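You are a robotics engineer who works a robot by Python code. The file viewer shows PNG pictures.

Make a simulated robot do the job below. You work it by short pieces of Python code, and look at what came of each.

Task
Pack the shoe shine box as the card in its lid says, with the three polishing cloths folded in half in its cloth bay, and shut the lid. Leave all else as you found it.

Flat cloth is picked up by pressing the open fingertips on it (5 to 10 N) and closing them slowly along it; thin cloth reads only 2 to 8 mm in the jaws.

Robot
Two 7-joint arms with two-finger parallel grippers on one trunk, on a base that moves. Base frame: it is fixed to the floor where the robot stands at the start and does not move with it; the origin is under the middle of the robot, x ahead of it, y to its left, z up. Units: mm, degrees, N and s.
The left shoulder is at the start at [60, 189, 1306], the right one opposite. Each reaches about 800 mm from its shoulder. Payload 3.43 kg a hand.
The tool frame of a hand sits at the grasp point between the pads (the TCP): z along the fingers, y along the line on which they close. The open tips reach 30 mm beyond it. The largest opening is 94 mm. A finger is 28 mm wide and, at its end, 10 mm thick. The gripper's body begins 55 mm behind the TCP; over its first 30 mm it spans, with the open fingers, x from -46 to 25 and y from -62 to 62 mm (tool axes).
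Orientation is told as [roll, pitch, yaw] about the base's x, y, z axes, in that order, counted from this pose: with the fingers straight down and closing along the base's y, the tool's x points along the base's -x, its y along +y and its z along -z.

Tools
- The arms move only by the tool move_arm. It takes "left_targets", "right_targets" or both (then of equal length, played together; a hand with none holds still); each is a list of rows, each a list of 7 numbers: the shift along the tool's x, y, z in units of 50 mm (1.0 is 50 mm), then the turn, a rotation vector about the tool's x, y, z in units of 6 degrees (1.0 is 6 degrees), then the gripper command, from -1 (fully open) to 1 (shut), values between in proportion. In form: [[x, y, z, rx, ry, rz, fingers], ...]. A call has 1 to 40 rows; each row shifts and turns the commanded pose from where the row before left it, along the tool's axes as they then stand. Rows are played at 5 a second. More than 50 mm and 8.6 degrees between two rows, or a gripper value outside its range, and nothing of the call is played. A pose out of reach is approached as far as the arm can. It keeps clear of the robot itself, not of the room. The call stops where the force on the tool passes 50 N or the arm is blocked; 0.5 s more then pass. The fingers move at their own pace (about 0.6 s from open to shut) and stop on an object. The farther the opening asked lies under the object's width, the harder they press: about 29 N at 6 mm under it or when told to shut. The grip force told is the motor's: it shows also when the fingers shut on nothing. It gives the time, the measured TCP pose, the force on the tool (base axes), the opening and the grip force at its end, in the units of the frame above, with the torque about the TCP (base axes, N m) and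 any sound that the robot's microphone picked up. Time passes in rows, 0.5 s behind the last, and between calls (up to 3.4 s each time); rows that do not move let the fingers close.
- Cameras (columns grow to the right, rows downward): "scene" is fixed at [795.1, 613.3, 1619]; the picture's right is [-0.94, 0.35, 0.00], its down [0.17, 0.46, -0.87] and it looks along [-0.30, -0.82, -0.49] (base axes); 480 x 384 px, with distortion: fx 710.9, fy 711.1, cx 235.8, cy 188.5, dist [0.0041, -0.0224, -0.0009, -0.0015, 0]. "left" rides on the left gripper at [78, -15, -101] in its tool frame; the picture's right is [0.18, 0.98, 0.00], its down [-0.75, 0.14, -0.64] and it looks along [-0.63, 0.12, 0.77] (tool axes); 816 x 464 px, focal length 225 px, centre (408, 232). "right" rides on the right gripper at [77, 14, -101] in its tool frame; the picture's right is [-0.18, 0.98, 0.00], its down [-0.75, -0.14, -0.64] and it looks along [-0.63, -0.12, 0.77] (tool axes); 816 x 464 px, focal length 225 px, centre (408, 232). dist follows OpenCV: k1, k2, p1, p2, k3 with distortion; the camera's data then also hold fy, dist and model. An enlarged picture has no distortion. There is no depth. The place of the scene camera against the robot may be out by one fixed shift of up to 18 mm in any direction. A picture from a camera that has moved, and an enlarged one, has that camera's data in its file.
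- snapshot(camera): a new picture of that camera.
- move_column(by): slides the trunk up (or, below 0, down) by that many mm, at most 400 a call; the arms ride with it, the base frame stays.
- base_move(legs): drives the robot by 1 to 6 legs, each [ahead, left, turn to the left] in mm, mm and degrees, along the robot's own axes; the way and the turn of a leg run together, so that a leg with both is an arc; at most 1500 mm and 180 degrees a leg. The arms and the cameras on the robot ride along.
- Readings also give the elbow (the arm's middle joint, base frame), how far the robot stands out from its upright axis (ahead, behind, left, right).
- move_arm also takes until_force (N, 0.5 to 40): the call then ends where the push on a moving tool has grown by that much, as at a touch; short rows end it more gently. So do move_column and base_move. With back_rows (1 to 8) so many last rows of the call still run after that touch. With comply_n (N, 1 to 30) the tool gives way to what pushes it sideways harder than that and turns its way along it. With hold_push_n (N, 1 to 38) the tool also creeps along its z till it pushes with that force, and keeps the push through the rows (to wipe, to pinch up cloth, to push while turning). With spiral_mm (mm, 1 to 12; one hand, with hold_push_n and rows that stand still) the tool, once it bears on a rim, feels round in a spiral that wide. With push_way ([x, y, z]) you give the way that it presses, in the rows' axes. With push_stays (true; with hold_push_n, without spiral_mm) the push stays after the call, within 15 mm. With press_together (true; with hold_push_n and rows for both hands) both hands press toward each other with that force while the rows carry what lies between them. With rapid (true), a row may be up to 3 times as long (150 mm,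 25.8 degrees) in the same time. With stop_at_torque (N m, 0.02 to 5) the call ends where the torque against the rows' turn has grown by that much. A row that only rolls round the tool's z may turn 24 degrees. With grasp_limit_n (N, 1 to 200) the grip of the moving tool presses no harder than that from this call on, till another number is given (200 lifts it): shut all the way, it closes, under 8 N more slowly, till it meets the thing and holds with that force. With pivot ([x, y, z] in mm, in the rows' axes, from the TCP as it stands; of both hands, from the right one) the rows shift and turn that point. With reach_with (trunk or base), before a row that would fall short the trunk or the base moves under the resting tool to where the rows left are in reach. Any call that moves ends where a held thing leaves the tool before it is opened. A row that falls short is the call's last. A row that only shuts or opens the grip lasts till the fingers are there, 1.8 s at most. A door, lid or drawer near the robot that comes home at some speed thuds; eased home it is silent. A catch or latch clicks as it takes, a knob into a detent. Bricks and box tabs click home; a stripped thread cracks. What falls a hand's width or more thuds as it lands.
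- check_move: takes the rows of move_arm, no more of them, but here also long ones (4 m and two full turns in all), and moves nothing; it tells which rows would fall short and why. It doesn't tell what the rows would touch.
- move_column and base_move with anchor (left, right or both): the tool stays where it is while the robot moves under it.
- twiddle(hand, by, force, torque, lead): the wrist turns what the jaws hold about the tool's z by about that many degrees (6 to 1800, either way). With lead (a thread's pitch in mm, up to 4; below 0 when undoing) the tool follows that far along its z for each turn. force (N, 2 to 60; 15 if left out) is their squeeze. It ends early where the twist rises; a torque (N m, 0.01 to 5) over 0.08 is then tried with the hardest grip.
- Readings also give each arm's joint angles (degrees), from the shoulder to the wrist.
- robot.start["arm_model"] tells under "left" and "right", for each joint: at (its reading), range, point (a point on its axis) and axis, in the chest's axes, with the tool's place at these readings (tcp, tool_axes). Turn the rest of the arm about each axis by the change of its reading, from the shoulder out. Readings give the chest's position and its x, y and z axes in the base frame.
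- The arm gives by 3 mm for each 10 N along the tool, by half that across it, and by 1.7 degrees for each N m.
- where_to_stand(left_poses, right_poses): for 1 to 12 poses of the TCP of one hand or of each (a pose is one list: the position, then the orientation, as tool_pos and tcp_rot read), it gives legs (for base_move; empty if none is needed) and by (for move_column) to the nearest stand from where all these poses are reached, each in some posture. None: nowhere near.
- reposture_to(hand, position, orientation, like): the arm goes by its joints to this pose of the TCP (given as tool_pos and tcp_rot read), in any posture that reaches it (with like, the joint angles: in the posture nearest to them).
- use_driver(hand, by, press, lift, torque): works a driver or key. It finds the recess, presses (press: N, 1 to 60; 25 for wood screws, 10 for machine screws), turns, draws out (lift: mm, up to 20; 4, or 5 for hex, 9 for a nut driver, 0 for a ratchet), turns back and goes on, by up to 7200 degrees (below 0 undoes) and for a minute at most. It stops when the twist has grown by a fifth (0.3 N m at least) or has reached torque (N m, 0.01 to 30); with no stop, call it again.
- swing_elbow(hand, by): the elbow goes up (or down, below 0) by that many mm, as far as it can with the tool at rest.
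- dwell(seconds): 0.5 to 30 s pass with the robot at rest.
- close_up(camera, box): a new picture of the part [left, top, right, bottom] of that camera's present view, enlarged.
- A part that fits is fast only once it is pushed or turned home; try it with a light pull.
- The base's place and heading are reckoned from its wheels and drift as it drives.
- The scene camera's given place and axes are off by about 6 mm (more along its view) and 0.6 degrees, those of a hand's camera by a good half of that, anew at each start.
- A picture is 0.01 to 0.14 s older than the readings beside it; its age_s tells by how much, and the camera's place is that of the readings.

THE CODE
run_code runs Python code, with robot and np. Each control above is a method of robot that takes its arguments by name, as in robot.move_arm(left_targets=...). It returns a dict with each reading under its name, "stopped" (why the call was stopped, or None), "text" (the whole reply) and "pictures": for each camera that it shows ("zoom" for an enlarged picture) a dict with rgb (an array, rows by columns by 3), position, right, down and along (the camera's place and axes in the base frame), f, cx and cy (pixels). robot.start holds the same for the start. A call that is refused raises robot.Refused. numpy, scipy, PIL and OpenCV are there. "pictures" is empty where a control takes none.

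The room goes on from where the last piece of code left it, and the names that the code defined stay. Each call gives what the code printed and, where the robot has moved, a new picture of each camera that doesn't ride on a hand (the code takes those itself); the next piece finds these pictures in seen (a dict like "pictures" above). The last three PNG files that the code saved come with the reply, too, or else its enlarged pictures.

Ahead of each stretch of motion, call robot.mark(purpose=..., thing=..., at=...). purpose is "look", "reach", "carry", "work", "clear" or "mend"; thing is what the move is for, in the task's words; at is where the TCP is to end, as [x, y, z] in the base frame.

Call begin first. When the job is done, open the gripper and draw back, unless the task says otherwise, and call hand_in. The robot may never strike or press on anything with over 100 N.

Request:
begin()

```text
The code runs in /workdir/runs/start0.
time: 0.0
left_tool_pos: [435.9, -1.8, 1107.4]
left_tcp_rot: [0.0, 0.5, 0.1]
left_force: [0.0, 0.0, 0.0]
left_ft_torque: [0.0, 0.0, 0.0]
left_opening: 94.1
left_gripper_force: 0.0
left_joint angles: [-24.9, 37.4, 12.3, 94.6, 1.4, 36.3, 23.9]
left_elbow: [277.9, 88.1, 1508.1]
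right_tool_pos: [222.8, -350.1, 1162.3]
right_tcp_rot: [-0.4, -0.5, 0.0]
right_force: [0.0, 0.0, 0.0]
right_ft_torque: [0.0, 0.0, 0.0]
right_opening: 94.1
right_gripper_force: 0.0
right_joint angles: [40.9, -2.6, 23.7, 134.5, -1.5, 23.7, -39.6]
right_elbow: [122.1, -242.9, 1600.0]
trunk travel left (down, up): [-878.0, 112.0]
robot x, y, heading: [-0.8, -1.0, 0.0]
stands out: [490.0, 250.0, 260.0, 410.0]
chest position: [-9.1, -11.6, 1306.4]
chest axes: [[1.0, -0.0001, 0.0069], [0.0, 1.0, 0.0088], [-0.0069, -0.0088, 0.9999]]
at 0 s; pictures: scene
```

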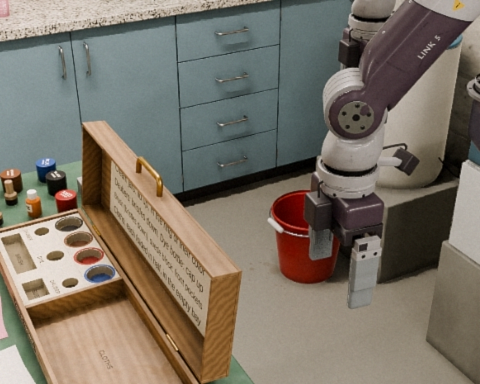

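```python
from PIL import Image
import json
print({k:(v if k not in ('pictures','arm_model') else None) for k,v in robot.start.items()})
print(robot.start['arm_model'])
def save(p,name,scale=1):
    im=Image.fromarray(p['rgb'])
    if scale!=1: im=im.resize((int(im.width*scale),int(im.height*scale)),Image.LANCZOS)
    im.save(name)
P={}
for c in ['scene','left','right']:
    r=robot.snapshot(camera=c)
    p=r['pictures'][c]; P[c+'0']=p
    print(c,{k:v for k,v in p.items() if k!='rgb'})
    save(p,c+'0.png',2 if c=='scene' else 1.5)
```

```text
{'stopped': None, 'text': 'time: 0.0\nleft_tool_pos: [435.9, -1.8, 1107.4]\nleft_tcp_rot: [0.0, 0.5, 0.1]\nleft_force: [0.0, 0.0, 0.0]\nleft_ft_torque: [0.0, 0.0, 0.0]\nleft_opening: 94.1\nleft_gripper_force: 0.0\nleft_joint angles: [-24.9, 37.4, 12.3, 94.6, 1.4, 36.3, 23.9]\nleft_elbow: [277.9, 88.1, 1508.1]\nright_tool_pos: [222.8, -350.1, 1162.3]\nright_tcp_rot: [-0.4, -0.5, 0.0]\nright_force: [0.0, 0.0, 0.0]\nright_ft_torque: [0.0, 0.0, 0.0]\nright_opening: 94.1\nright_gripper_force: 0.0\nright_joint angles: [40.9, -2.6, 23.7, 134.5, -1.5, 23.7, -39.6]\nright_elbow: [122.1, -242.9, 1600.0]\ntrunk travel left (down, up): [-878.0, 112.0]\nrobot x, y, heading: [-0.8, -1.0, 0.0]\nstands out: [490.0, 250.0, 260.0, 410.0]\nchest position: [-9.1, -11.6, 1306.4]\nchest axes: [[1.0, -0.0001, 0.0069], [0.0, 1.0, 0.0088], [-0.0069, -0.0088, 0.9999]]', 'time': 0.0, 'left_tool_pos': [435.9, -1.8, 1107.4], 'left_tcp_rot': [0.0, 0.5, 0.1], 'left_force': [0.0, 0.0, 0.0], 'left_ft_torque': [0.0, 0.0, 0.0], 'left_opening': 94.1, 'left_gripper_force': 0.0, 'left_joint angles': [-24.9, 37.4, 12.3, 94.6, 1.4, 36.3, 23.9], 'left_elbow': [277.9, 88.1, 1508.1], 'right_tool_pos': [222.8, -350.1, 1162.3], 'right_tcp_rot': [-0.4, -0.5, 0.0], 'right_force':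 [0.0, 0.0, 0.0], 'right_ft_torque': [0.0, 0.0, 0.0], 'right_opening': 94.1, 'right_gripper_force': 0.0, 'right_joint angles': [40.9, -2.6, 23.7, 134.5, -1.5, 23.7, -39.6], 'right_elbow': [122.1, -242.9, 1600.0], 'trunk travel left (down, up)': [-878.0, 112.0], 'robot x, y, heading': [-0.8, -1.0, 0.0], 'stands out': [490.0, 250.0, 260.0, 410.0], 'chest position': [-9.1, -11.6, 1306.4], 'chest axes': [[1.0, -0.0001, 0.0069], [0.0, 1.0, 0.0088], [-0.0069, -0.0088, 0.9999]], 'pictures': None, 'arm_model': None}
{'left': {'at': [-24.88, 37.44, 12.31, 94.57, 1.37, 36.26, 23.89], 'range': [[-129.0, 129.0], [-18.0, 155.0], [-26.0, 95.0], [2.0, 147.0], [-164.0, 164.0], [-115.0, 55.0], [-172.0, 172.0]], 'point': [[68.3, 199.4, -103.0], [69.0, 200.3, -3.0], [157.5, 160.8, 122.8], [288.3, 101.1, 198.5], [359.3, 67.5, 148.3], [455.5, 21.1, -1.4], [454.0, 19.9, -71.4]], 'axis': [[0.0069, 0.0088, 0.9999], [0.4207, 0.9071, -0.0109], [0.4207, 0.9071, -0.0109], [0.4207, 0.9071, -0.0109], [-0.5234, 0.2525, 0.8138], [0.4029, 0.9149, -0.0248], [0.022, 0.0174, 0.9996]], 'slides': [False, False, False, False, False, False, False], 'tcp': [451.0, 17.5, -206.3], 'tool_axes': [[-0.9998, -0.0019, 0.0221], [-0.0023, 0.9998, -0.0173], [-0.022, -0.0174, -0.9996]]}, 'right': {'at': [40.92, -2.56, 23.68, 134.53, -1.48, 23.69, -39.6], 'range': [[-129.0, 129.0], [-18.0, 155.0], [-26.0, 95.0], [2.0, 147.0], [-164.0, 164.0], [-115.0, 55.0], [-172.0, 172.0]], 'point': [[68.4, -178.2, -99.7], [69.1, -177.3, 0.3], [64.8, -171.3, 158.9], [133.4, -228.8, 294.6], [183.8, -273.4, 230.0], [240.0, -324.5, 62.5], [239.6, -326.2, -7.5]], 'axis': [[-0.0069, -0.0088, -0.9999], [0.6549, 0.7556, -0.0112], [0.6549, 0.7556, -0.0112], [0.6549, 0.7556, -0.0112], [0.3052, -0.278, -0.9108], [0.6369, 0.7707, -0.0218], [-0.005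, -0.0242, -0.9997]], 'slides': [False, False, False, False, False, False, False], 'tcp': [238.9, -329.5, -142.4], 'tool_axes': [[-1.0, -0.0006, 0.005], [-0.0007, 0.9997, -0.0242], [-0.005, -0.0242, -0.9997]]}}
scene {'position': array([ 795.1,  613.3, 1619. ]), 'right': array([-0.9382,  0.3462,  0.    ]), 'down': array([ 0.1691,  0.4583, -0.8726]), 'along': array([-0.302 , -0.8186, -0.4885]), 'f': 710.9, 'cx': 235.8, 'cy': 188.5, 'fy': 711.1, 'dist': array([ 0.0041, -0.0224, -0.0009, -0.0015,  0.    ]), 'model': 'radial', 'age_s': 0.062}
left {'position': array([ 358.5,  -16.3, 1209.3]), 'right': array([-0.1877,  0.9822,  0.0022]), 'down': array([0.7584, 0.1434, 0.6359]), 'along': array([ 0.6242,  0.121 , -0.7718]), 'f': 224.8, 'cx': 408.0, 'cy': 232.0, 'age_s': 0.022}
right {'position': array([ 144.7, -335.8, 1261.5]), 'right': array([ 0.1823,  0.9833, -0.0046]), 'down': array([ 0.7481, -0.1358,  0.6495]), 'along': array([ 0.638 , -0.1219, -0.7604]), 'f': 224.8, 'cx': 408.0, 'cy': 232.0, 'age_s': 0.048}
at 0 s; pictures: scene0.png, left0.png, right0.png
```

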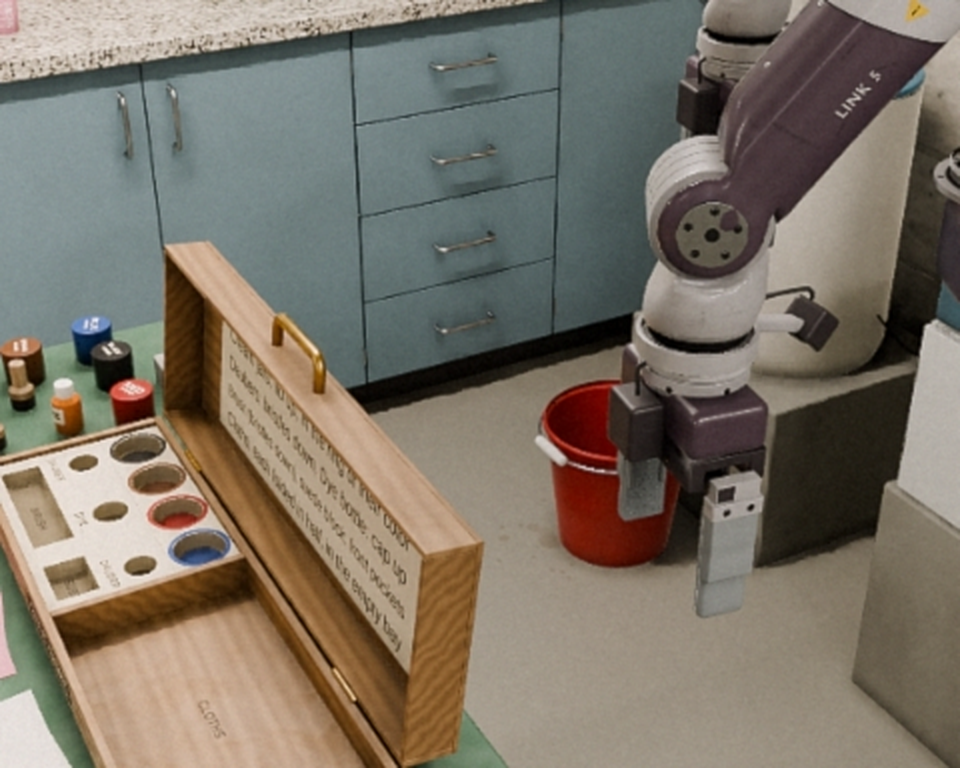

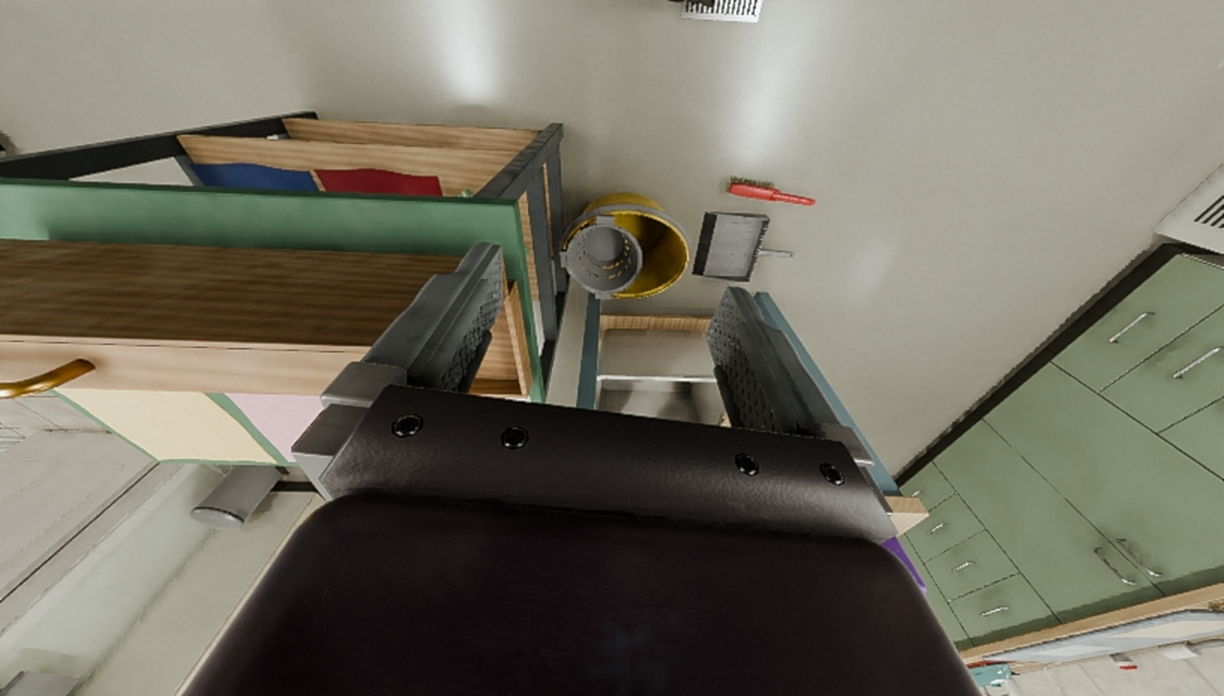

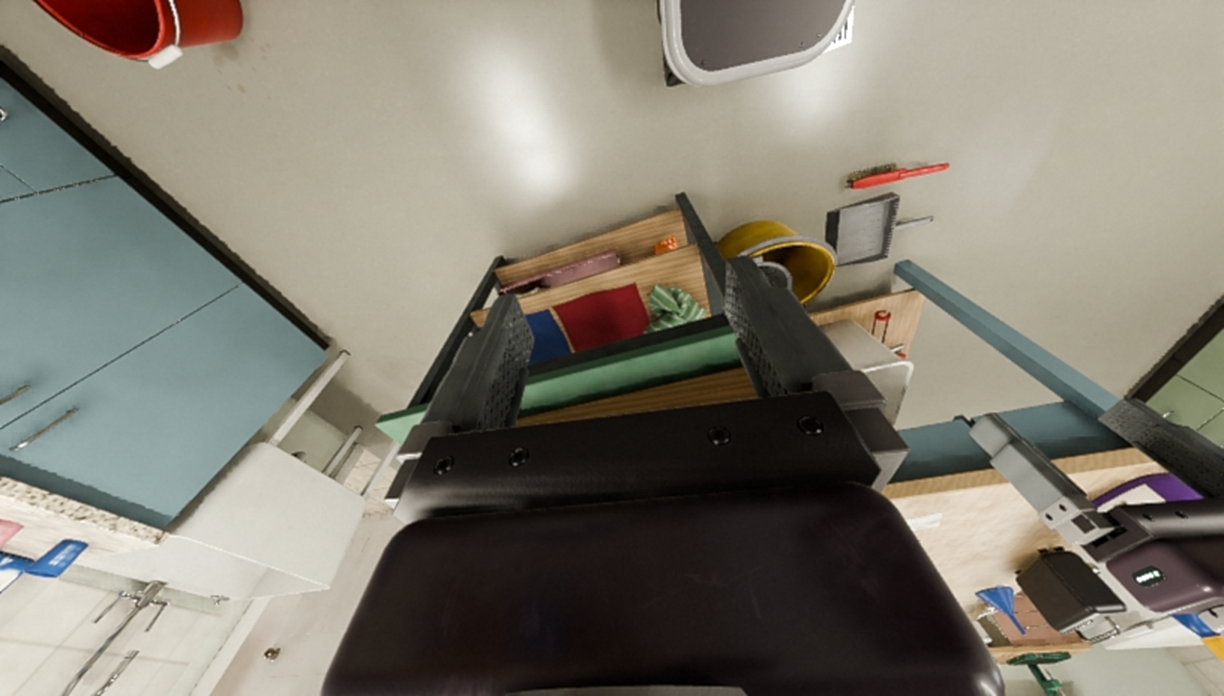

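```python
def zoom(cam,box,name):
    r=robot.close_up(camera=cam,box=box); p=r['pictures']['zoom']
    save(p,name); P[name]=p
    print(name,p['rgb'].shape,{k:v for k,v in p.items() if k!='rgb'})
    return p
zoom('scene',[90,140,250,350],'z1.png')
zoom('scene',[0,145,130,320],'z2.png')
zoom('scene',[0,250,170,384],'z3.png')
```

```text
z1.png (384, 480, 3) {'position': array([ 795.1,  613.3, 1619. ]), 'right': array([-0.9382,  0.3462,  0.    ]), 'down': array([ 0.1691,  0.4583, -0.8726]), 'along': array([-0.302 , -0.8186, -0.4885]), 'f': 1300.0, 'cx': 360.1, 'cy': 88.5, 'age_s': 0.062}
z2.png (384, 480, 3) {'position': array([ 795.1,  613.3, 1619. ]), 'right': array([-0.9382,  0.3462,  0.    ]), 'down': array([ 0.1691,  0.4583, -0.8726]), 'along': array([-0.302 , -0.8186, -0.4885]), 'f': 1560.7, 'cx': 543.6, 'cy': 95.3, 'age_s': 0.062}
z3.png (384, 480, 3) {'position': array([ 795.1,  613.3, 1619. ]), 'right': array([-0.9382,  0.3462,  0.    ]), 'down': array([ 0.1691,  0.4583, -0.8726]), 'along': array([-0.302 , -0.8186, -0.4885]), 'f': 2009.7, 'cx': 665.7, 'cy': -171.3, 'age_s': 0.062}
at 0 s; pictures: z1.png, z2.png, z3.png
```

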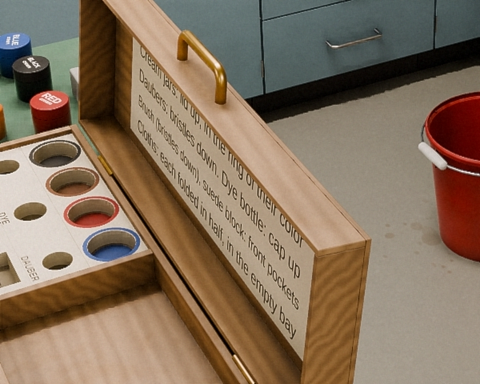

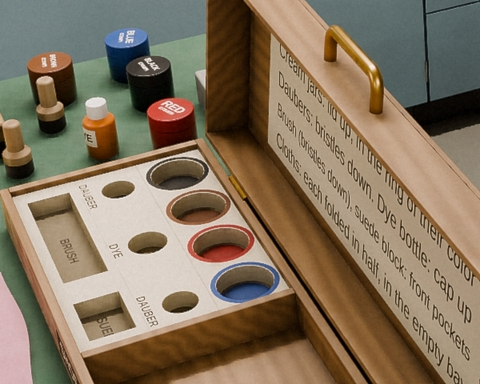

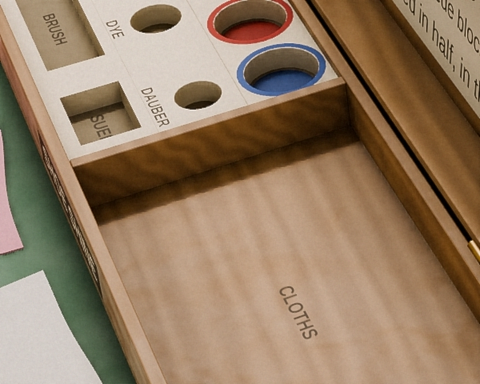

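```python
zoom('scene',[100,150,180,230],'z1.png')
zoom('left',[0,100,380,330],'z2.png')
zoom('scene',[0,150,90,230],'z3.png')
```

```text
z1.png (384, 480, 3) {'position': array([ 795.1,  613.3, 1619. ]), 'right': array([-0.9382,  0.3462,  0.    ]), 'down': array([ 0.1691,  0.4583, -0.8726]), 'along': array([-0.302 , -0.8186, -0.4885]), 'f': 3413.0, 'cx': 699.6, 'cy': 184.5, 'age_s': 0.062}
z2.png (464, 816, 3) {'position': array([ 358.5,  -16.3, 1209.3]), 'right': array([-0.1877,  0.9822,  0.0022]), 'down': array([0.7584, 0.1434, 0.6359]), 'along': array([ 0.6242,  0.121 , -0.7718]), 'f': 453.4, 'cx': 823.1, 'cy': 266.3, 'age_s': 0.022}
z3.png (384, 480, 3) {'position': array([ 795.1,  613.3, 1619. ]), 'right': array([-0.9382,  0.3462,  0.    ]), 'down': array([ 0.1691,  0.4583, -0.8726]), 'along': array([-0.302 , -0.8186, -0.4885]), 'f': 3413.0, 'cx': 1154.5, 'cy': 184.5, 'age_s': 0.062}
at 0 s; pictures: z1.png, z2.png, z3.png
```

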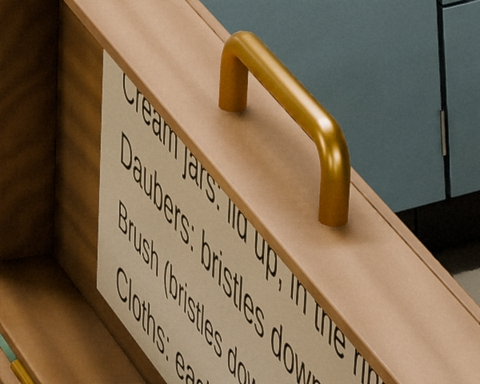

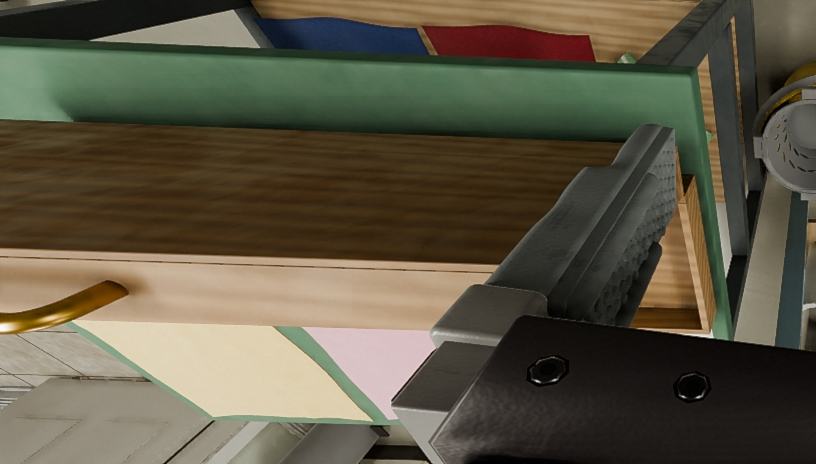

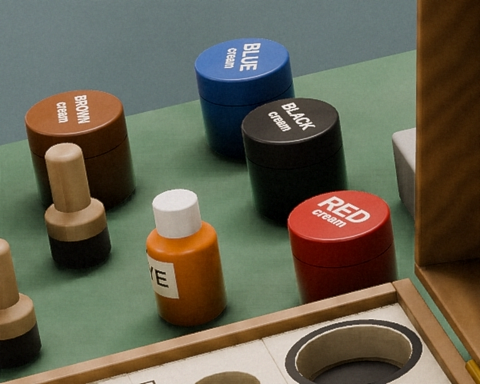

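```python
import cv2
def ray(p,u,v):
    if 'dist' in p and p.get('dist') is not None:
        K=np.array([[p['f'],0,p['cx']],[0,p.get('fy',p['f']),p['cy']],[0,0,1]])
        x,y=cv2.undistortPoints(np.array([[[u,v]]],float),K,np.array(p['dist']))[0,0]
    else:
        x=(u-p['cx'])/p['f']; y=(v-p['cy'])/p['f']
    d=np.array(p['along'])+x*np.array(p['right'])+y*np.array(p['down'])
    return np.array(p['position'],float), d/np.linalg.norm(d)
def onz(p,u,v,z):
    o,d=ray(p,u,v); return o+d*(z-o[2])/d[2]
def tri(*obs):
    A=np.zeros((3,3));b=np.zeros(3);rs=[]
    for p,u,v in obs:
        o,d=ray(p,u,v);M=np.eye(3)-np.outer(d,d);A+=M;b+=M@o;rs.append((o,M))
    X=np.linalg.solve(A,b)
    return X.round(1),[round(float(np.linalg.norm(M@(X-o))),1) for o,M in rs]
def proj(p,X):
    d=np.array(X,float)-p['position']
    z=d@p['along']
    return np.array([p['cx']+p['f']*(d@p['right'])/z,p['cy']+p['f']*(d@p['down'])/z])
np.set_printoptions(suppress=True,precision=1,linewidth=160)
print('handle foot',tri((P['z1.png'],333,218),(P['z2.png'],113,289)))
S=P['scene0'];L=P['left0'];R=P['right0']
print('table corner', tri((L,521/1.5,203/1.5),(R,738/1.5,326/1.5)))
for z in (750,800,850,900):
    print(z,'L corner',onz(L,521/1.5,203/1.5,z),'L edge',onz(L,0,184/1.5,z),'R edge',onz(R,377/1.5,424/1.5,z),onz(R,600/1.5,362/1.5,z),'S edge',onz(S,465/2,715/2,z),onz(S,505/2,767/2,z),onz(S,160/2,322/2,z),onz(S,0,355/2,z))
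```

```text
handle foot (array([ 571.7, -336.8, 1052.2]), [10.5, 10.5])
table corner (array([ 555.1, -141.7,  712.9]), [39.0, 39.0])
750 L corner [ 511.7 -106.7  750. ] L edge [ 610.8 -749.2  750. ] R edge [  713.8 -1037.4   750. ] [ 606.9 -449.2  750. ] S edge [ 473.6 -274.7  750. ] [ 463.5 -204.   750. ] [  598.  -1129.3   750. ] [  806.2 -1106.5   750. ]
800 L corner [495.  -96.8 800. ] L edge [ 583.3 -669.4  800. ] R edge [ 658.1 -968.8  800. ] [ 561.7 -438.1  800. ] S edge [ 492.1 -223.6  800. ] [ 482.6 -157.   800. ] [  609.3 -1029.1   800. ] [  805.6 -1007.6   800. ]
850 L corner [478.3 -87.  850. ] L edge [ 555.9 -589.6  850. ] R edge [ 602.5 -900.2  850. ] [ 516.5 -427.   850. ] S edge [ 510.6 -172.5  850. ] [ 501.7 -110.   850. ] [ 620.7 -928.8  850. ] [ 804.9 -908.6  850. ]
900 L corner [461.6 -77.1 900. ] L edge [ 528.4 -509.8  900. ] R edge [ 546.9 -831.6  900. ] [ 471.3 -415.9  900. ] S edge [ 529.1 -121.4  900. ] [520.8 -63.  900. ] [ 632.  -828.5  900. ] [ 804.3 -809.7  900. ]
at 0 s; pictures: none, as the robot has not moved
```

```python
from PIL import ImageDraw
def ortho(p,z,x0,x1,y0,y1,s,grid=None):
    # image up = +x, image left = +y ; s mm per px
    xs=np.arange(x1,x0,-s); ys=np.arange(y1,y0,-s)
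    X,Y=np.meshgrid(xs,ys,indexing='ij')
    D=np.stack([X,Y,np.full_like(X,z)],-1)-np.array(p['position'])
    zz=D@np.array(p['along']); a=(D@np.array(p['right']))/zz; b=(D@np.array(p['down']))/zz
    if p.get('dist') is not None:
        k1,k2,p1,p2,k3=p['dist']; r2=np.minimum(a*a+b*b,1); f=1+k1*r2+k2*r2*r2
        a,b=a*f+2*p1*a*b+p2*(r2+2*a*a), b*f+p1*(r2+2*b*b)+2*p2*a*b
    u=p['cx']+p['f']*a; v=p['cy']+p.get('fy',p['f'])*b
    u[zz<=0]=-10
    im=cv2.remap(p['rgb'],u.astype(np.float32),v.astype(np.float32),cv2.INTER_CUBIC)
    im=Image.fromarray(im)
    if grid:
        d=ImageDraw.Draw(im,'RGBA')
        for x in np.arange(np.ceil(x0/grid)*grid,x1,grid):
            r=(x1-x)/s; d.line([(0,r),(im.width,r)],fill=(255,255,0,70)); d.text((2,r),str(int(x)),fill=(255,0,0,255))
        for y in np.arange(np.ceil(y0/grid)*grid,y1,grid):
            c=(y1-y)/s; d.line([(c,0),(c,im.height)],fill=(255,255,0,70)); d.text((c+1,2),str(int(y)),fill=(255,0,0,255))
    return im
ortho(L,0.,-1000.,3500.,-3000.,2500.,5.,500).save('a.png')
ortho(R,0.,-1000.,3500.,-3000.,2500.,5.,500).save('b.png')
ortho(S,0.,-1000.,3500.,-3000.,2500.,5.,500).save('c.png')
print([onz(P['z2.png'],u,v,835.) for u,v in [(215,420),(400,423),(70,325),(370,418),(275,328),(305,328),(390,420)]])
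```

```text
[array([1116.9, -784.5,  835. ]), array([1075.6, -520.2,  835. ]), array([ 917. , -821.9,  835. ]), array([1069.1, -558.2,  835. ]), array([ 877.7, -585.9,  835. ]), array([ 871.1, -550.6,  835. ]), array([1069.5, -531.6,  835. ])]
at 0 s; pictures: a.png, b.png, c.png
```

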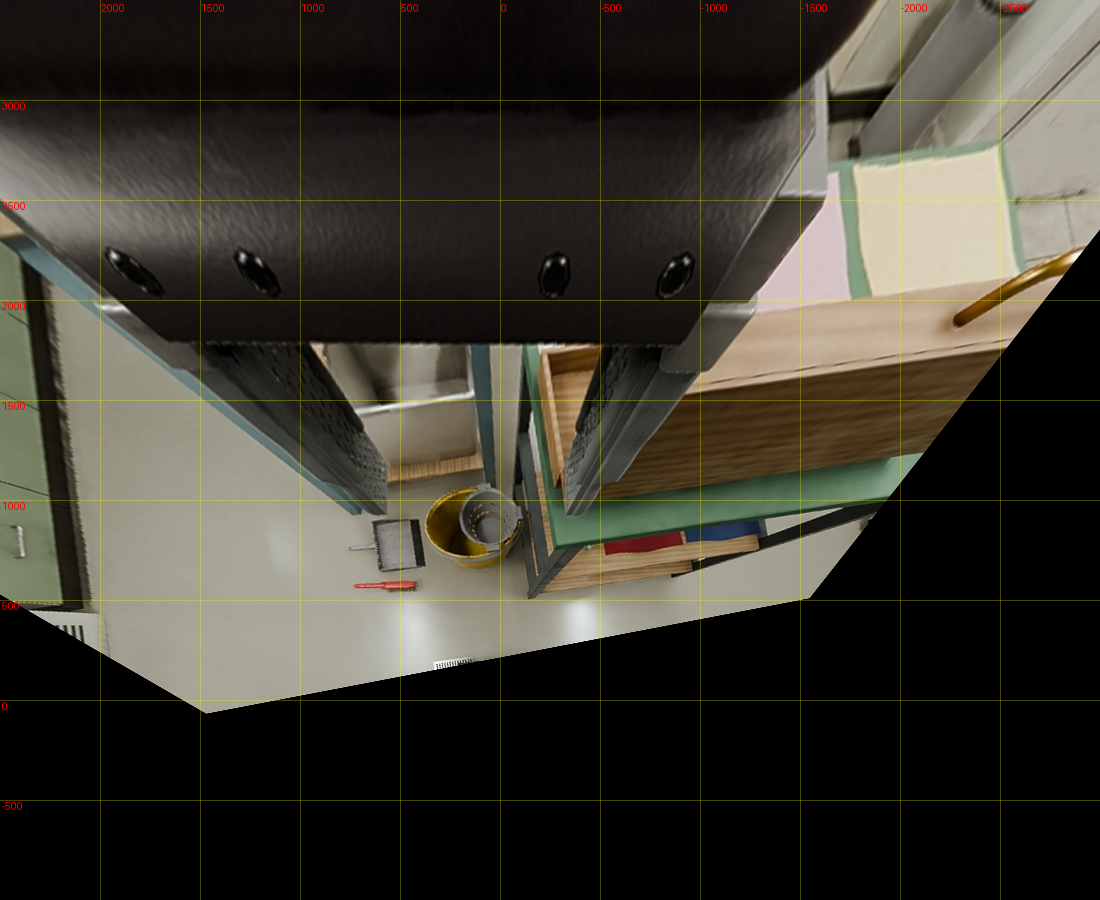

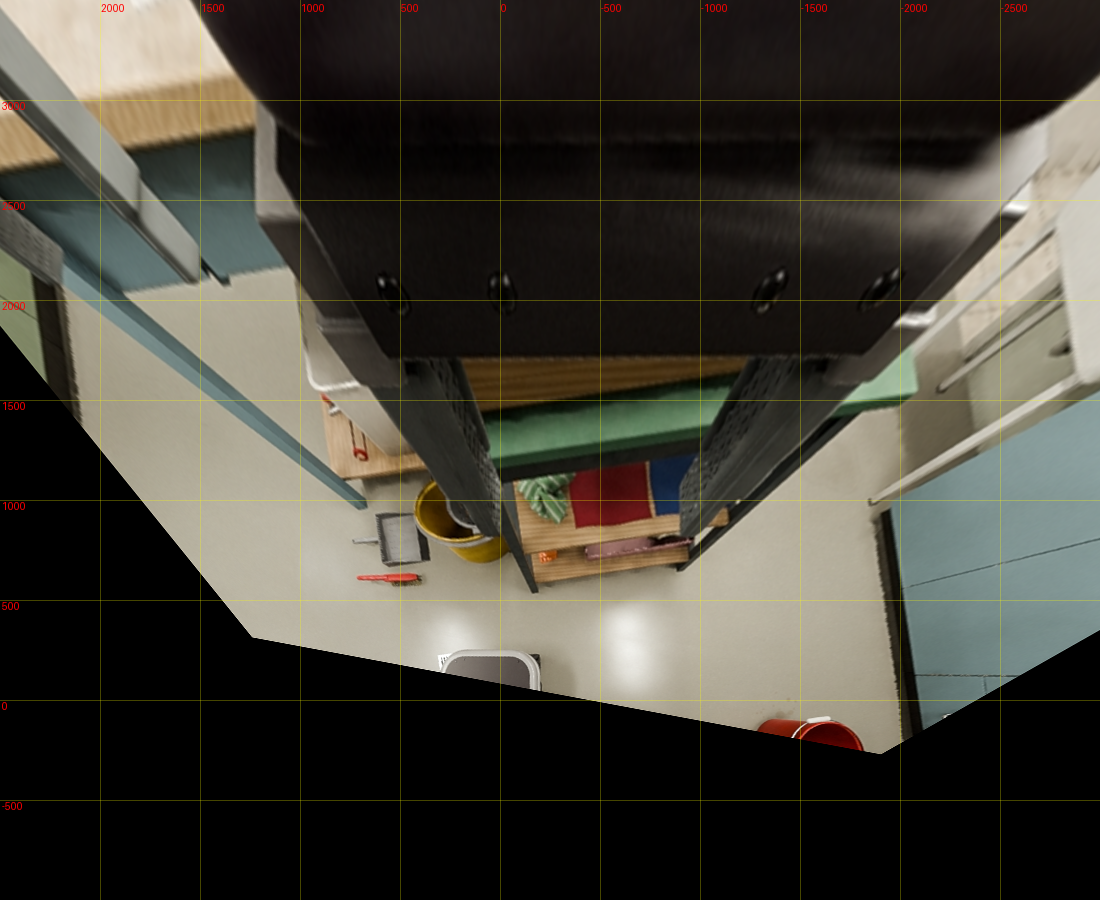

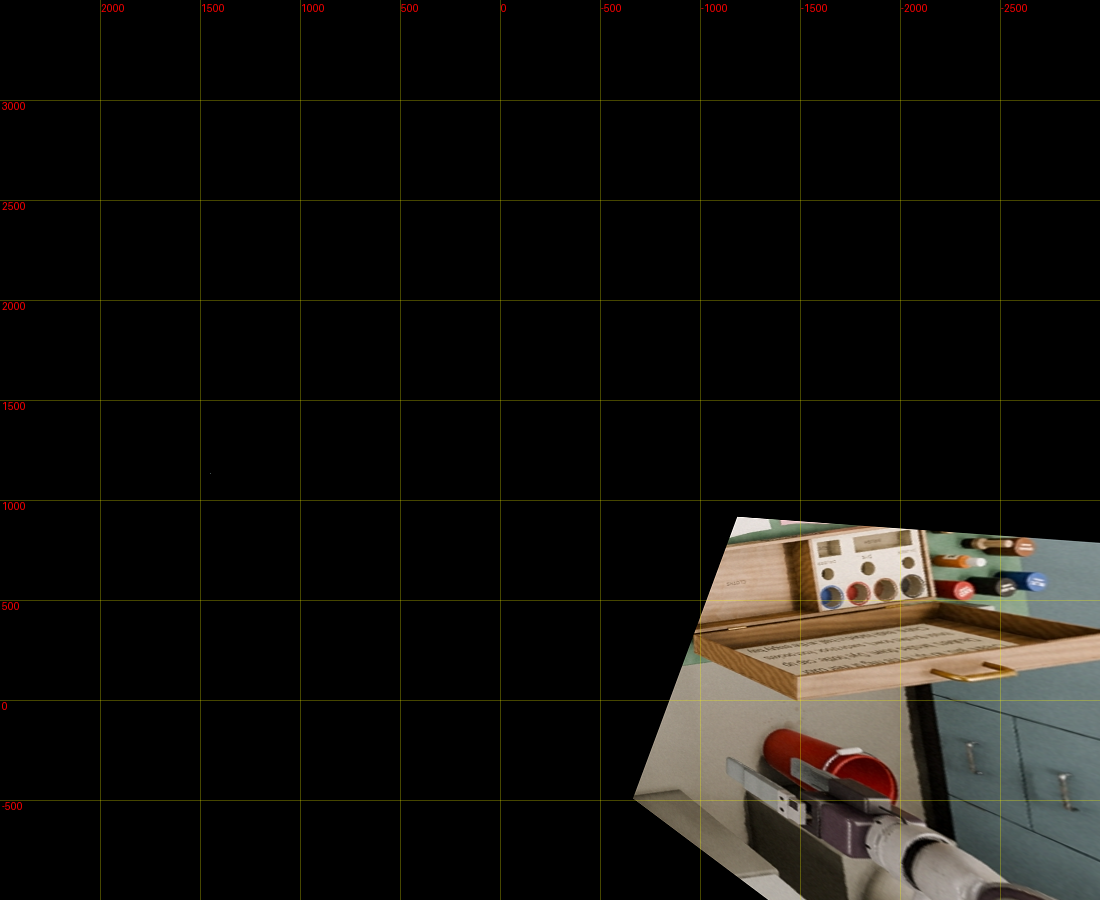

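```python
def zoomr(cam,box,name):
    r=robot.close_up(camera=cam,box=box); p=r['pictures']['zoom']
    q=flip(p); save(q,name); P[name]=q
    return q
def flip(p):
    q=dict(p); h,w=p['rgb'].shape[:2]
    q['rgb']=np.ascontiguousarray(p['rgb'][::-1,::-1]); q['right']=-np.array(p['right']); q['down']=-np.array(p['down'])
    q['cx']=w-1-p['cx']; q['cy']=h-1-p['cy']; return q
zoomr('right',[0,200,400,464],'r_a.png')
zoomr('left',[0,240,300,464],'l_a.png')
zoomr('right',[560,240,816,464],'r_b.png')
```

```text
at 0 s; pictures: r_a.png, l_a.png, r_b.png
```

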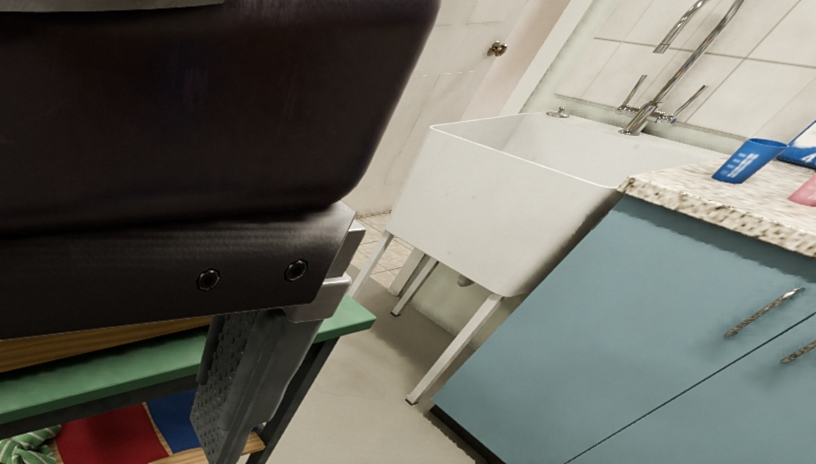

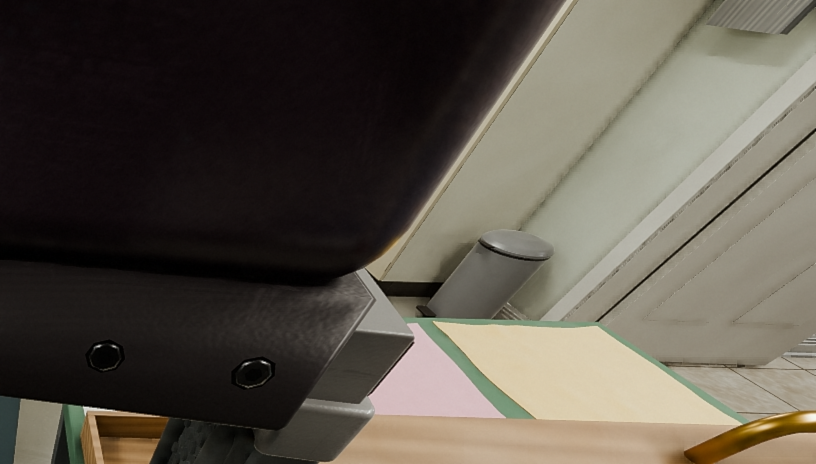

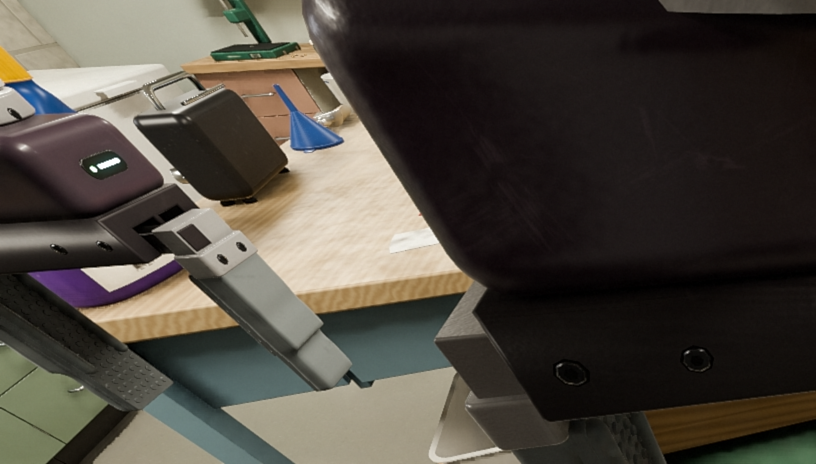

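```python
print('far right corner',onz(P['l_a.png'],600,323,835.),onz(P['l_a.png'],415,319,835.),onz(P['l_a.png'],745,420,835.))
print('near right corner',onz(P['r_a.png'],376,318,835.),onz(P['r_a.png'],345,294,835.))
print('sink leg',onz(P['r_a.png'],411,404,0.),'sink rim',[onz(P['r_a.png'],u,v,880.) for u,v in [(432,127),(615,190),(628,178)]])
ortho(S,835.,450.,950.,-1000.,-100.,1.,100).save('a.png')
ortho(S,880.,450.,950.,-800.,-100.,0.7,50).save('b.png')
```

```text
far right corner [1114.8 -790.4  835. ] [1077.5 -535.   835. ] [ 916.  -822.9  835. ]
near right corner [ 617.7 -925.3  835. ] [ 694.6 -914.2  835. ]
sink leg [  981.3 -1849.1     0. ] sink rim [array([ 1449.3, -1686.8,   880. ]), array([  921.3, -1758.4,   880. ]), array([  979., -1870.,   880.])]
at 0 s; pictures: a.png, b.png
```

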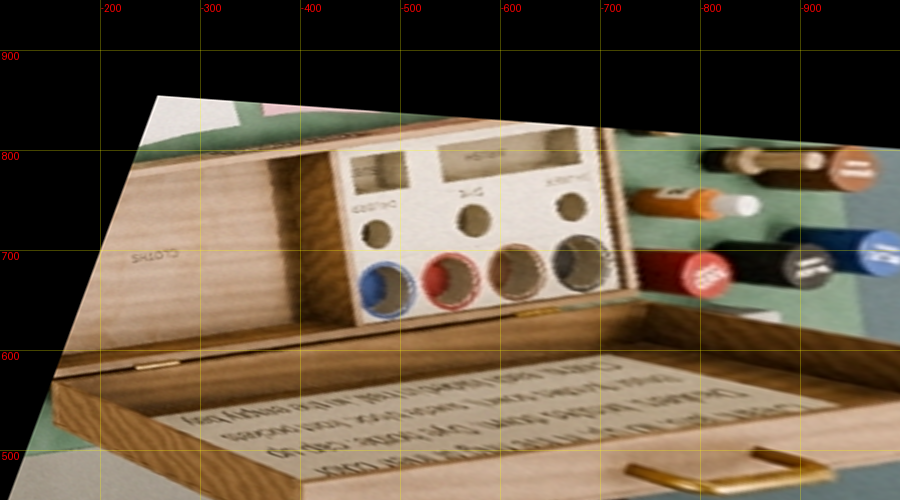

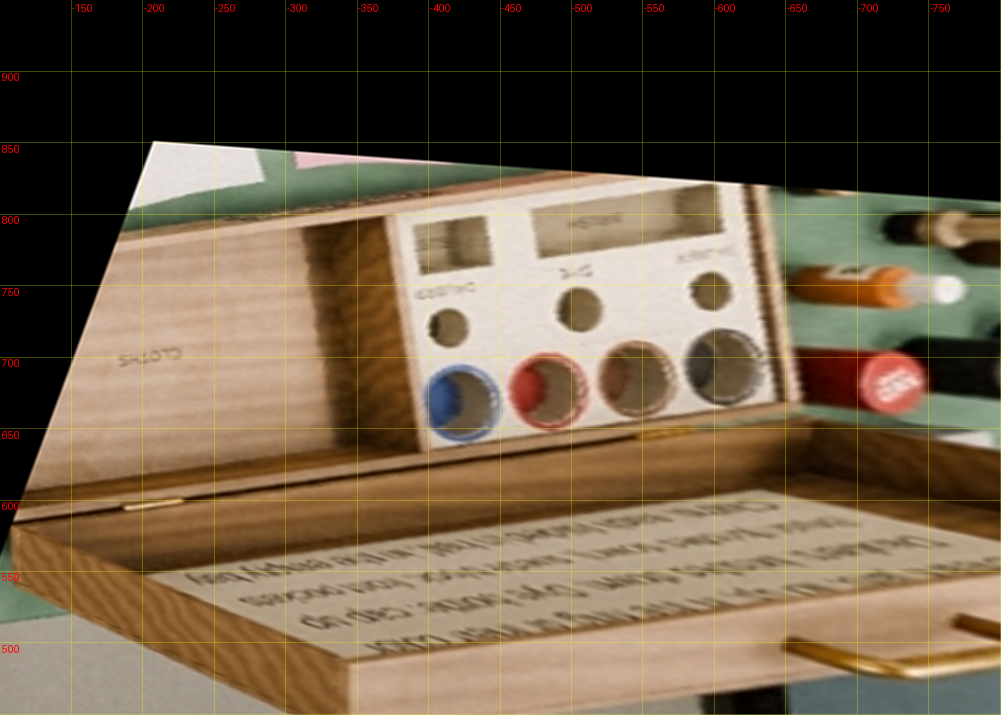

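```python
zoomr('right',[400,0,620,110],'r_c.png')
zoomr('right',[0,0,220,110],'r_d.png')
zoom('scene',[250,160,480,384],'s_e.png')
print(tri((S,276,224),(R,108,38)))
print(onz(S,305,280,0.),onz(S,330,272,0.),onz(S,280,265,0.))
for z in (230.,260.,290.): print(z,onz(S,270,213,z),onz(S,300,191,z),onz(S,305,235,z))
```

```text
s_e.png (384, 480, 3) {'position': array([ 795.1,  613.3, 1619. ]), 'right': array([-0.9,  0.3,  0. ]), 'down': array([ 0.2,  0.5, -0.9]), 'along': array([-0.3, -0.8, -0.5]), 'f': 1216.8, 'cx': 56.1, 'cy': 48.6, 'age_s': 0.062}
(array([  -31.7, -1246.2,   348. ]), [4.1, 4.1])
[ -206.3 -1342.6     0. ] [ -318.6 -1355.7     0. ] [ -156.1 -1465.2     0. ]
230.0 [ -119.1 -1492.4   230. ] [ -296.  -1606.8   230. ] [ -178.2 -1308.6   230. ]
260.0 [  -99.4 -1446.9   260. ] [ -272.5 -1558.9   260. ] [ -157.2 -1267.    260. ]
290.0 [  -79.6 -1401.4   290. ] [ -248.9 -1510.9   290. ] [ -136.2 -1225.5   290. ]
at 0 s; pictures: r_c.png, r_d.png, s_e.png
```

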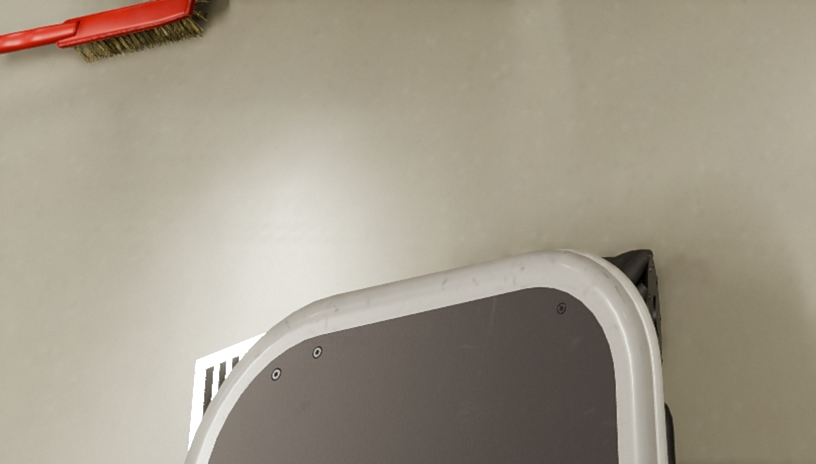

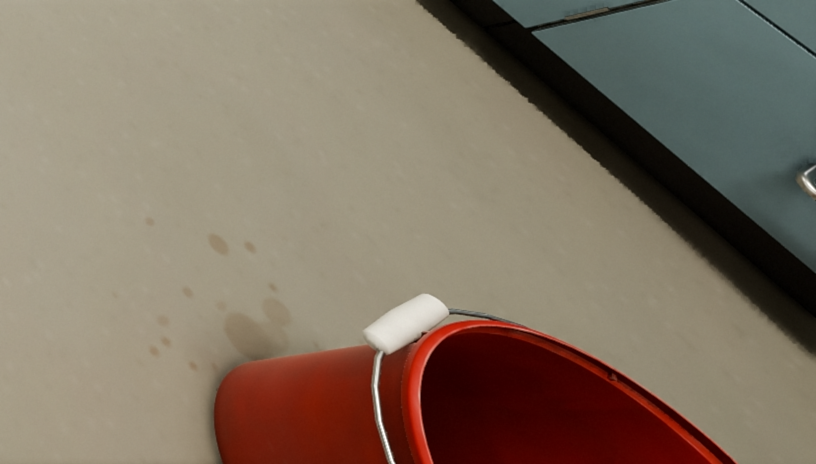

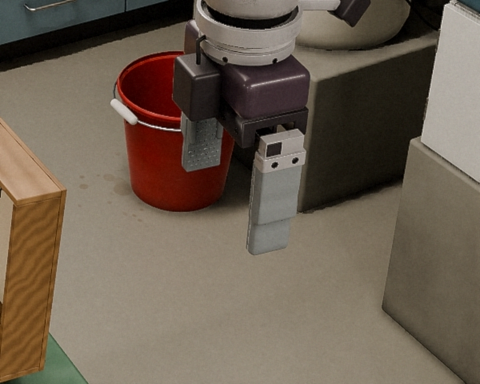

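```python
from scipy.spatial.transform import Rotation as Rot, Slerp
R0=np.diag([-1.,1.,-1.])
def Rm(r,p,y): return Rot.from_euler('xyz',[r,p,y],degrees=True).as_matrix()@R0
def rpy(M): return Rot.from_matrix(M@R0.T).as_euler('xyz',degrees=True)
last=dict(robot.start)
GR={'left':-1.,'right':-1.}
def pose(h): return np.array(last[h+'_tool_pos'],float),Rm(*last[h+'_tcp_rot'])
def gcmd(mm): return float(np.clip(1-2*mm/94.,-1,1))
def W(p,M=None,g=None,v=45.,r=0.): return dict(p=np.array(p,float),M=M,g=g,v=v,r=r)
def dense(h,wps,start=None):
    p0,M0=pose(h) if start is None else start
    pts=[dict(p=p0,M=M0,g=GR[h],v=45.,r=0.)]
    for w in wps:
        w=dict(w)
        if w['M'] is None: w['M']=pts[-1]['M']
        if w['g'] is None: w['g']=pts[-1]['g']
        pts.append(w)
    n=len(pts)-1; N=200
    s=np.linspace(0,n,n*N+1)
    Pp=np.array([q['p'] for q in pts])
    X=np.stack([np.interp(s,range(n+1),Pp[:,k]) for k in range(3)],1)
    for i in range(1,n):
        r=pts[i]['r']
        if r>0:
            la=np.linalg.norm(Pp[i]-Pp[i-1]); lb=np.linalg.norm(Pp[i+1]-Pp[i])
            if la<1e-6 or lb<1e-6: continue
            fa=min(r/la,0.5 if (i>1 and pts[i-1]['r']>0) else 1.); fb=min(r/lb,0.5 if (i<n-1 and pts[i+1]['r']>0) else 1.)
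            A=Pp[i]+(Pp[i-1]-Pp[i])*fa; B=Pp[i]+(Pp[i+1]-Pp[i])*fb
            m=(s>=i-fa)&(s<=i+fb)
            t=np.where(s[m]<=i,0.5*(s[m]-(i-fa))/fa,0.5+0.5*(s[m]-i)/fb)[:,None]
            X[m]=(1-t)**2*A+2*t*(1-t)*Pp[i]+t**2*B
    Rs=Slerp(range(n+1),Rot.from_matrix([q['M'] for q in pts]))(s)
    G=np.interp(s,range(n+1),[q['g'] for q in pts])
    V=np.array([pts[min(int(np.floor(x))+1,n)]['v'] for x in s[:-1]])
    ds=np.linalg.norm(np.diff(X,axis=0),axis=1); da=np.degrees((Rs[:-1].inv()*Rs[1:]).magnitude())
    dt=np.maximum(np.maximum(ds/V,da/7.8),1e-7)
    return s,X,Rs,G,dt,(p0,M0)
def times(T,ease=True):
    if not ease or T<1.5:
        n=max(1,int(np.ceil(T-1e-6))); return np.linspace(0,T,n+1)[1:]
    n=int(np.ceil(T+1)); w=np.ones(n); w[0]=w[-1]=0.5
    return np.cumsum(w)/w.sum()*T
def torows(start,Xs,Ms,Gs):
    p,M=start; rows=[]
    for x,m,g in zip(Xs,Ms,Gs):
        rows.append([float(a) for a in list(M.T@(x-p)/50.)+list(np.degrees(Rot.from_matrix(M.T@m).as_rotvec())/6.)+[np.clip(g,-1,1)]])
        p,M=x,m
    return rows
def plan(paths,ease=True,start=None):
    D={h:dense(h,w,None if start is None else start.get(h)) for h,w in paths.items()}
    dt=np.max([d[4] for d in D.values()],axis=0); T=np.r_[0,np.cumsum(dt)]
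    ts=times(T[-1],ease); out={}
    for h,(s,X,Rs,G,_,st) in D.items():
        si=np.clip(np.interp(ts,T,s),0,s[-1])
        Xs=np.stack([np.interp(si,s,X[:,k]) for k in range(3)],1)
        out[h]=torows(st,Xs,Slerp(s,Rs)(si).as_matrix(),np.interp(si,s,G))
    return out
def show(r,hs=('left','right')):
    print('t',r.get('time'),'stopped:',r.get('stopped'))
    for h in hs:
        print(' ',h,r[h+'_tool_pos'],r[h+'_tcp_rot'],'F',r[h+'_force'],'open',r[h+'_opening'],'grip',r[h+'_gripper_force'],'J',r[h+'_joint angles'])
    known=('time','left_','right_','trunk travel','robot x','stands out','chest')
    for l in r['text'].split('\n'):
        if not l.startswith(known): print('  >',l)
def upd(r):
    global last
    last={**last,**{k:v for k,v in r.items() if k!='pictures'}}
def run(rows,quiet=False,**kw):
    r=robot.move_arm(**{h+'_targets':x for h,x in rows.items()},**kw); upd(r)
    for h,x in rows.items(): GR[h]=x[-1][6]
    if not quiet or r['stopped']: show(r,list(rows))
    return r
def go(left=None,right=None,hold=0,ease=True,quiet=False,**kw):
    rows=plan({h:w for h,w in (('left',left),('right',right)) if w},ease)
    for h in rows: rows[h]+= [[0,0,0,0,0,0,rows[h][-1][6]]]*hold
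    return run(rows,quiet,**kw)
def chk(left=None,right=None):
    rows=plan({h:w for h,w in (('left',left),('right',right)) if w})
    r=robot.check_move(**{h+'_targets':x for h,x in rows.items()}); print(len(list(rows.values())[0]),'rows:',r['text'])
def snap(c,name,scale=1):
    p=robot.snapshot(camera=c)['pictures'][c]
    if c!='scene': p=flip(p)
    P[name]=p; save(p,name+'.png',scale); return p
def zf(c,box,name):
    # box in flipped-picture pixels
    l,t,r_,b=box
    p=flip(robot.close_up(camera=c,box=[int(816-r_),int(464-b),int(816-l),int(464-t)])['pictures']['zoom'])
    P[name]=p; save(p,name+'.png'); return p
def legs(poses):
    x,y,th=last['robot x, y, heading']; out=[]
    for X,Y,TH in poses:
        d=np.radians(TH-th); c,s_=np.cos(np.radians(th)),np.sin(np.radians(th))
        a=c*(X-x)+s_*(Y-y); l=-s_*(X-x)+c*(Y-y)
        if abs(d)>1e-6:
            Vm=np.array([[np.sin(d)/d,-(1-np.cos(d))/d],[(1-np.cos(d))/d,np.sin(d)/d]]); a,l=np.linalg.solve(Vm,[a,l])
        out.append([round(float(a),1),round(float(l),1),round(float(TH-th),2)]); x,y,th=X,Y,TH
    return out
wl=[W([380,330,1170],Rm(0,0,45),r=200),W([100,480,1180],Rm(0,0,90))]
chk(left=wl)
print(legs([(190,-1020,4),(480,-1340,7.5)]))
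```

```text
16 rows: every row is in reach
[[155.2, -1025.2, 4.0], [256.5, -347.5, 3.5]]
at 0 s; pictures: scene
```

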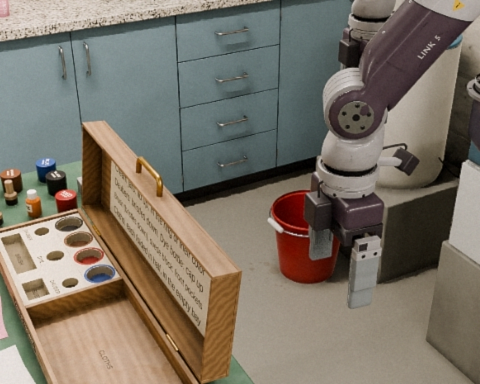

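```python
robot.mark(purpose='reach',thing='cream jars at the front of the shoe shine box',at=[520,-850,1180])
r=go(left=wl)
r=robot.base_move(legs=legs([(190,-1020,4),(480,-1340,7.5)])); upd(r); show(r); print(r['robot x, y, heading'],r['stands out'])
snap('left','l1',1.5); snap('right','r1',1.5);
```

```text
t 3.9 stopped: None
  left [99.7, 479.4, 1180.1] [-0.2, 0.2, 89.9] F [-0.2, 0.1, -0.4] open 94.1 grip 0.0 J [80.6, 9.7, 17.3, 120.1, -0.2, 33.6, 9.5]
  > left joints allow a turn about the tool's z of: [180.0, -160.0]
t 11.6 stopped: None
  left [523.3, -871.1, 1177.2] [0.0, 0.2, 97.6] F [-0.7, 0.1, -0.1] open 94.1 grip 0.1 J [82.0, 7.7, 17.4, 122.0, -0.1, 32.9, 8.0]
  right [755.2, -1677.5, 1162.3] [-0.5, -0.5, 7.6] F [0.1, 0.0, 0.3] open 94.1 grip 0.1 J [44.1, -2.2, 23.7, 134.3, 0.1, 23.6, -44.3]
[490.8, -1363.4, 7.7] [280.0, 250.0, 530.0, 410.0]
at 12 s; pictures: scene, l1.png, r1.png
```

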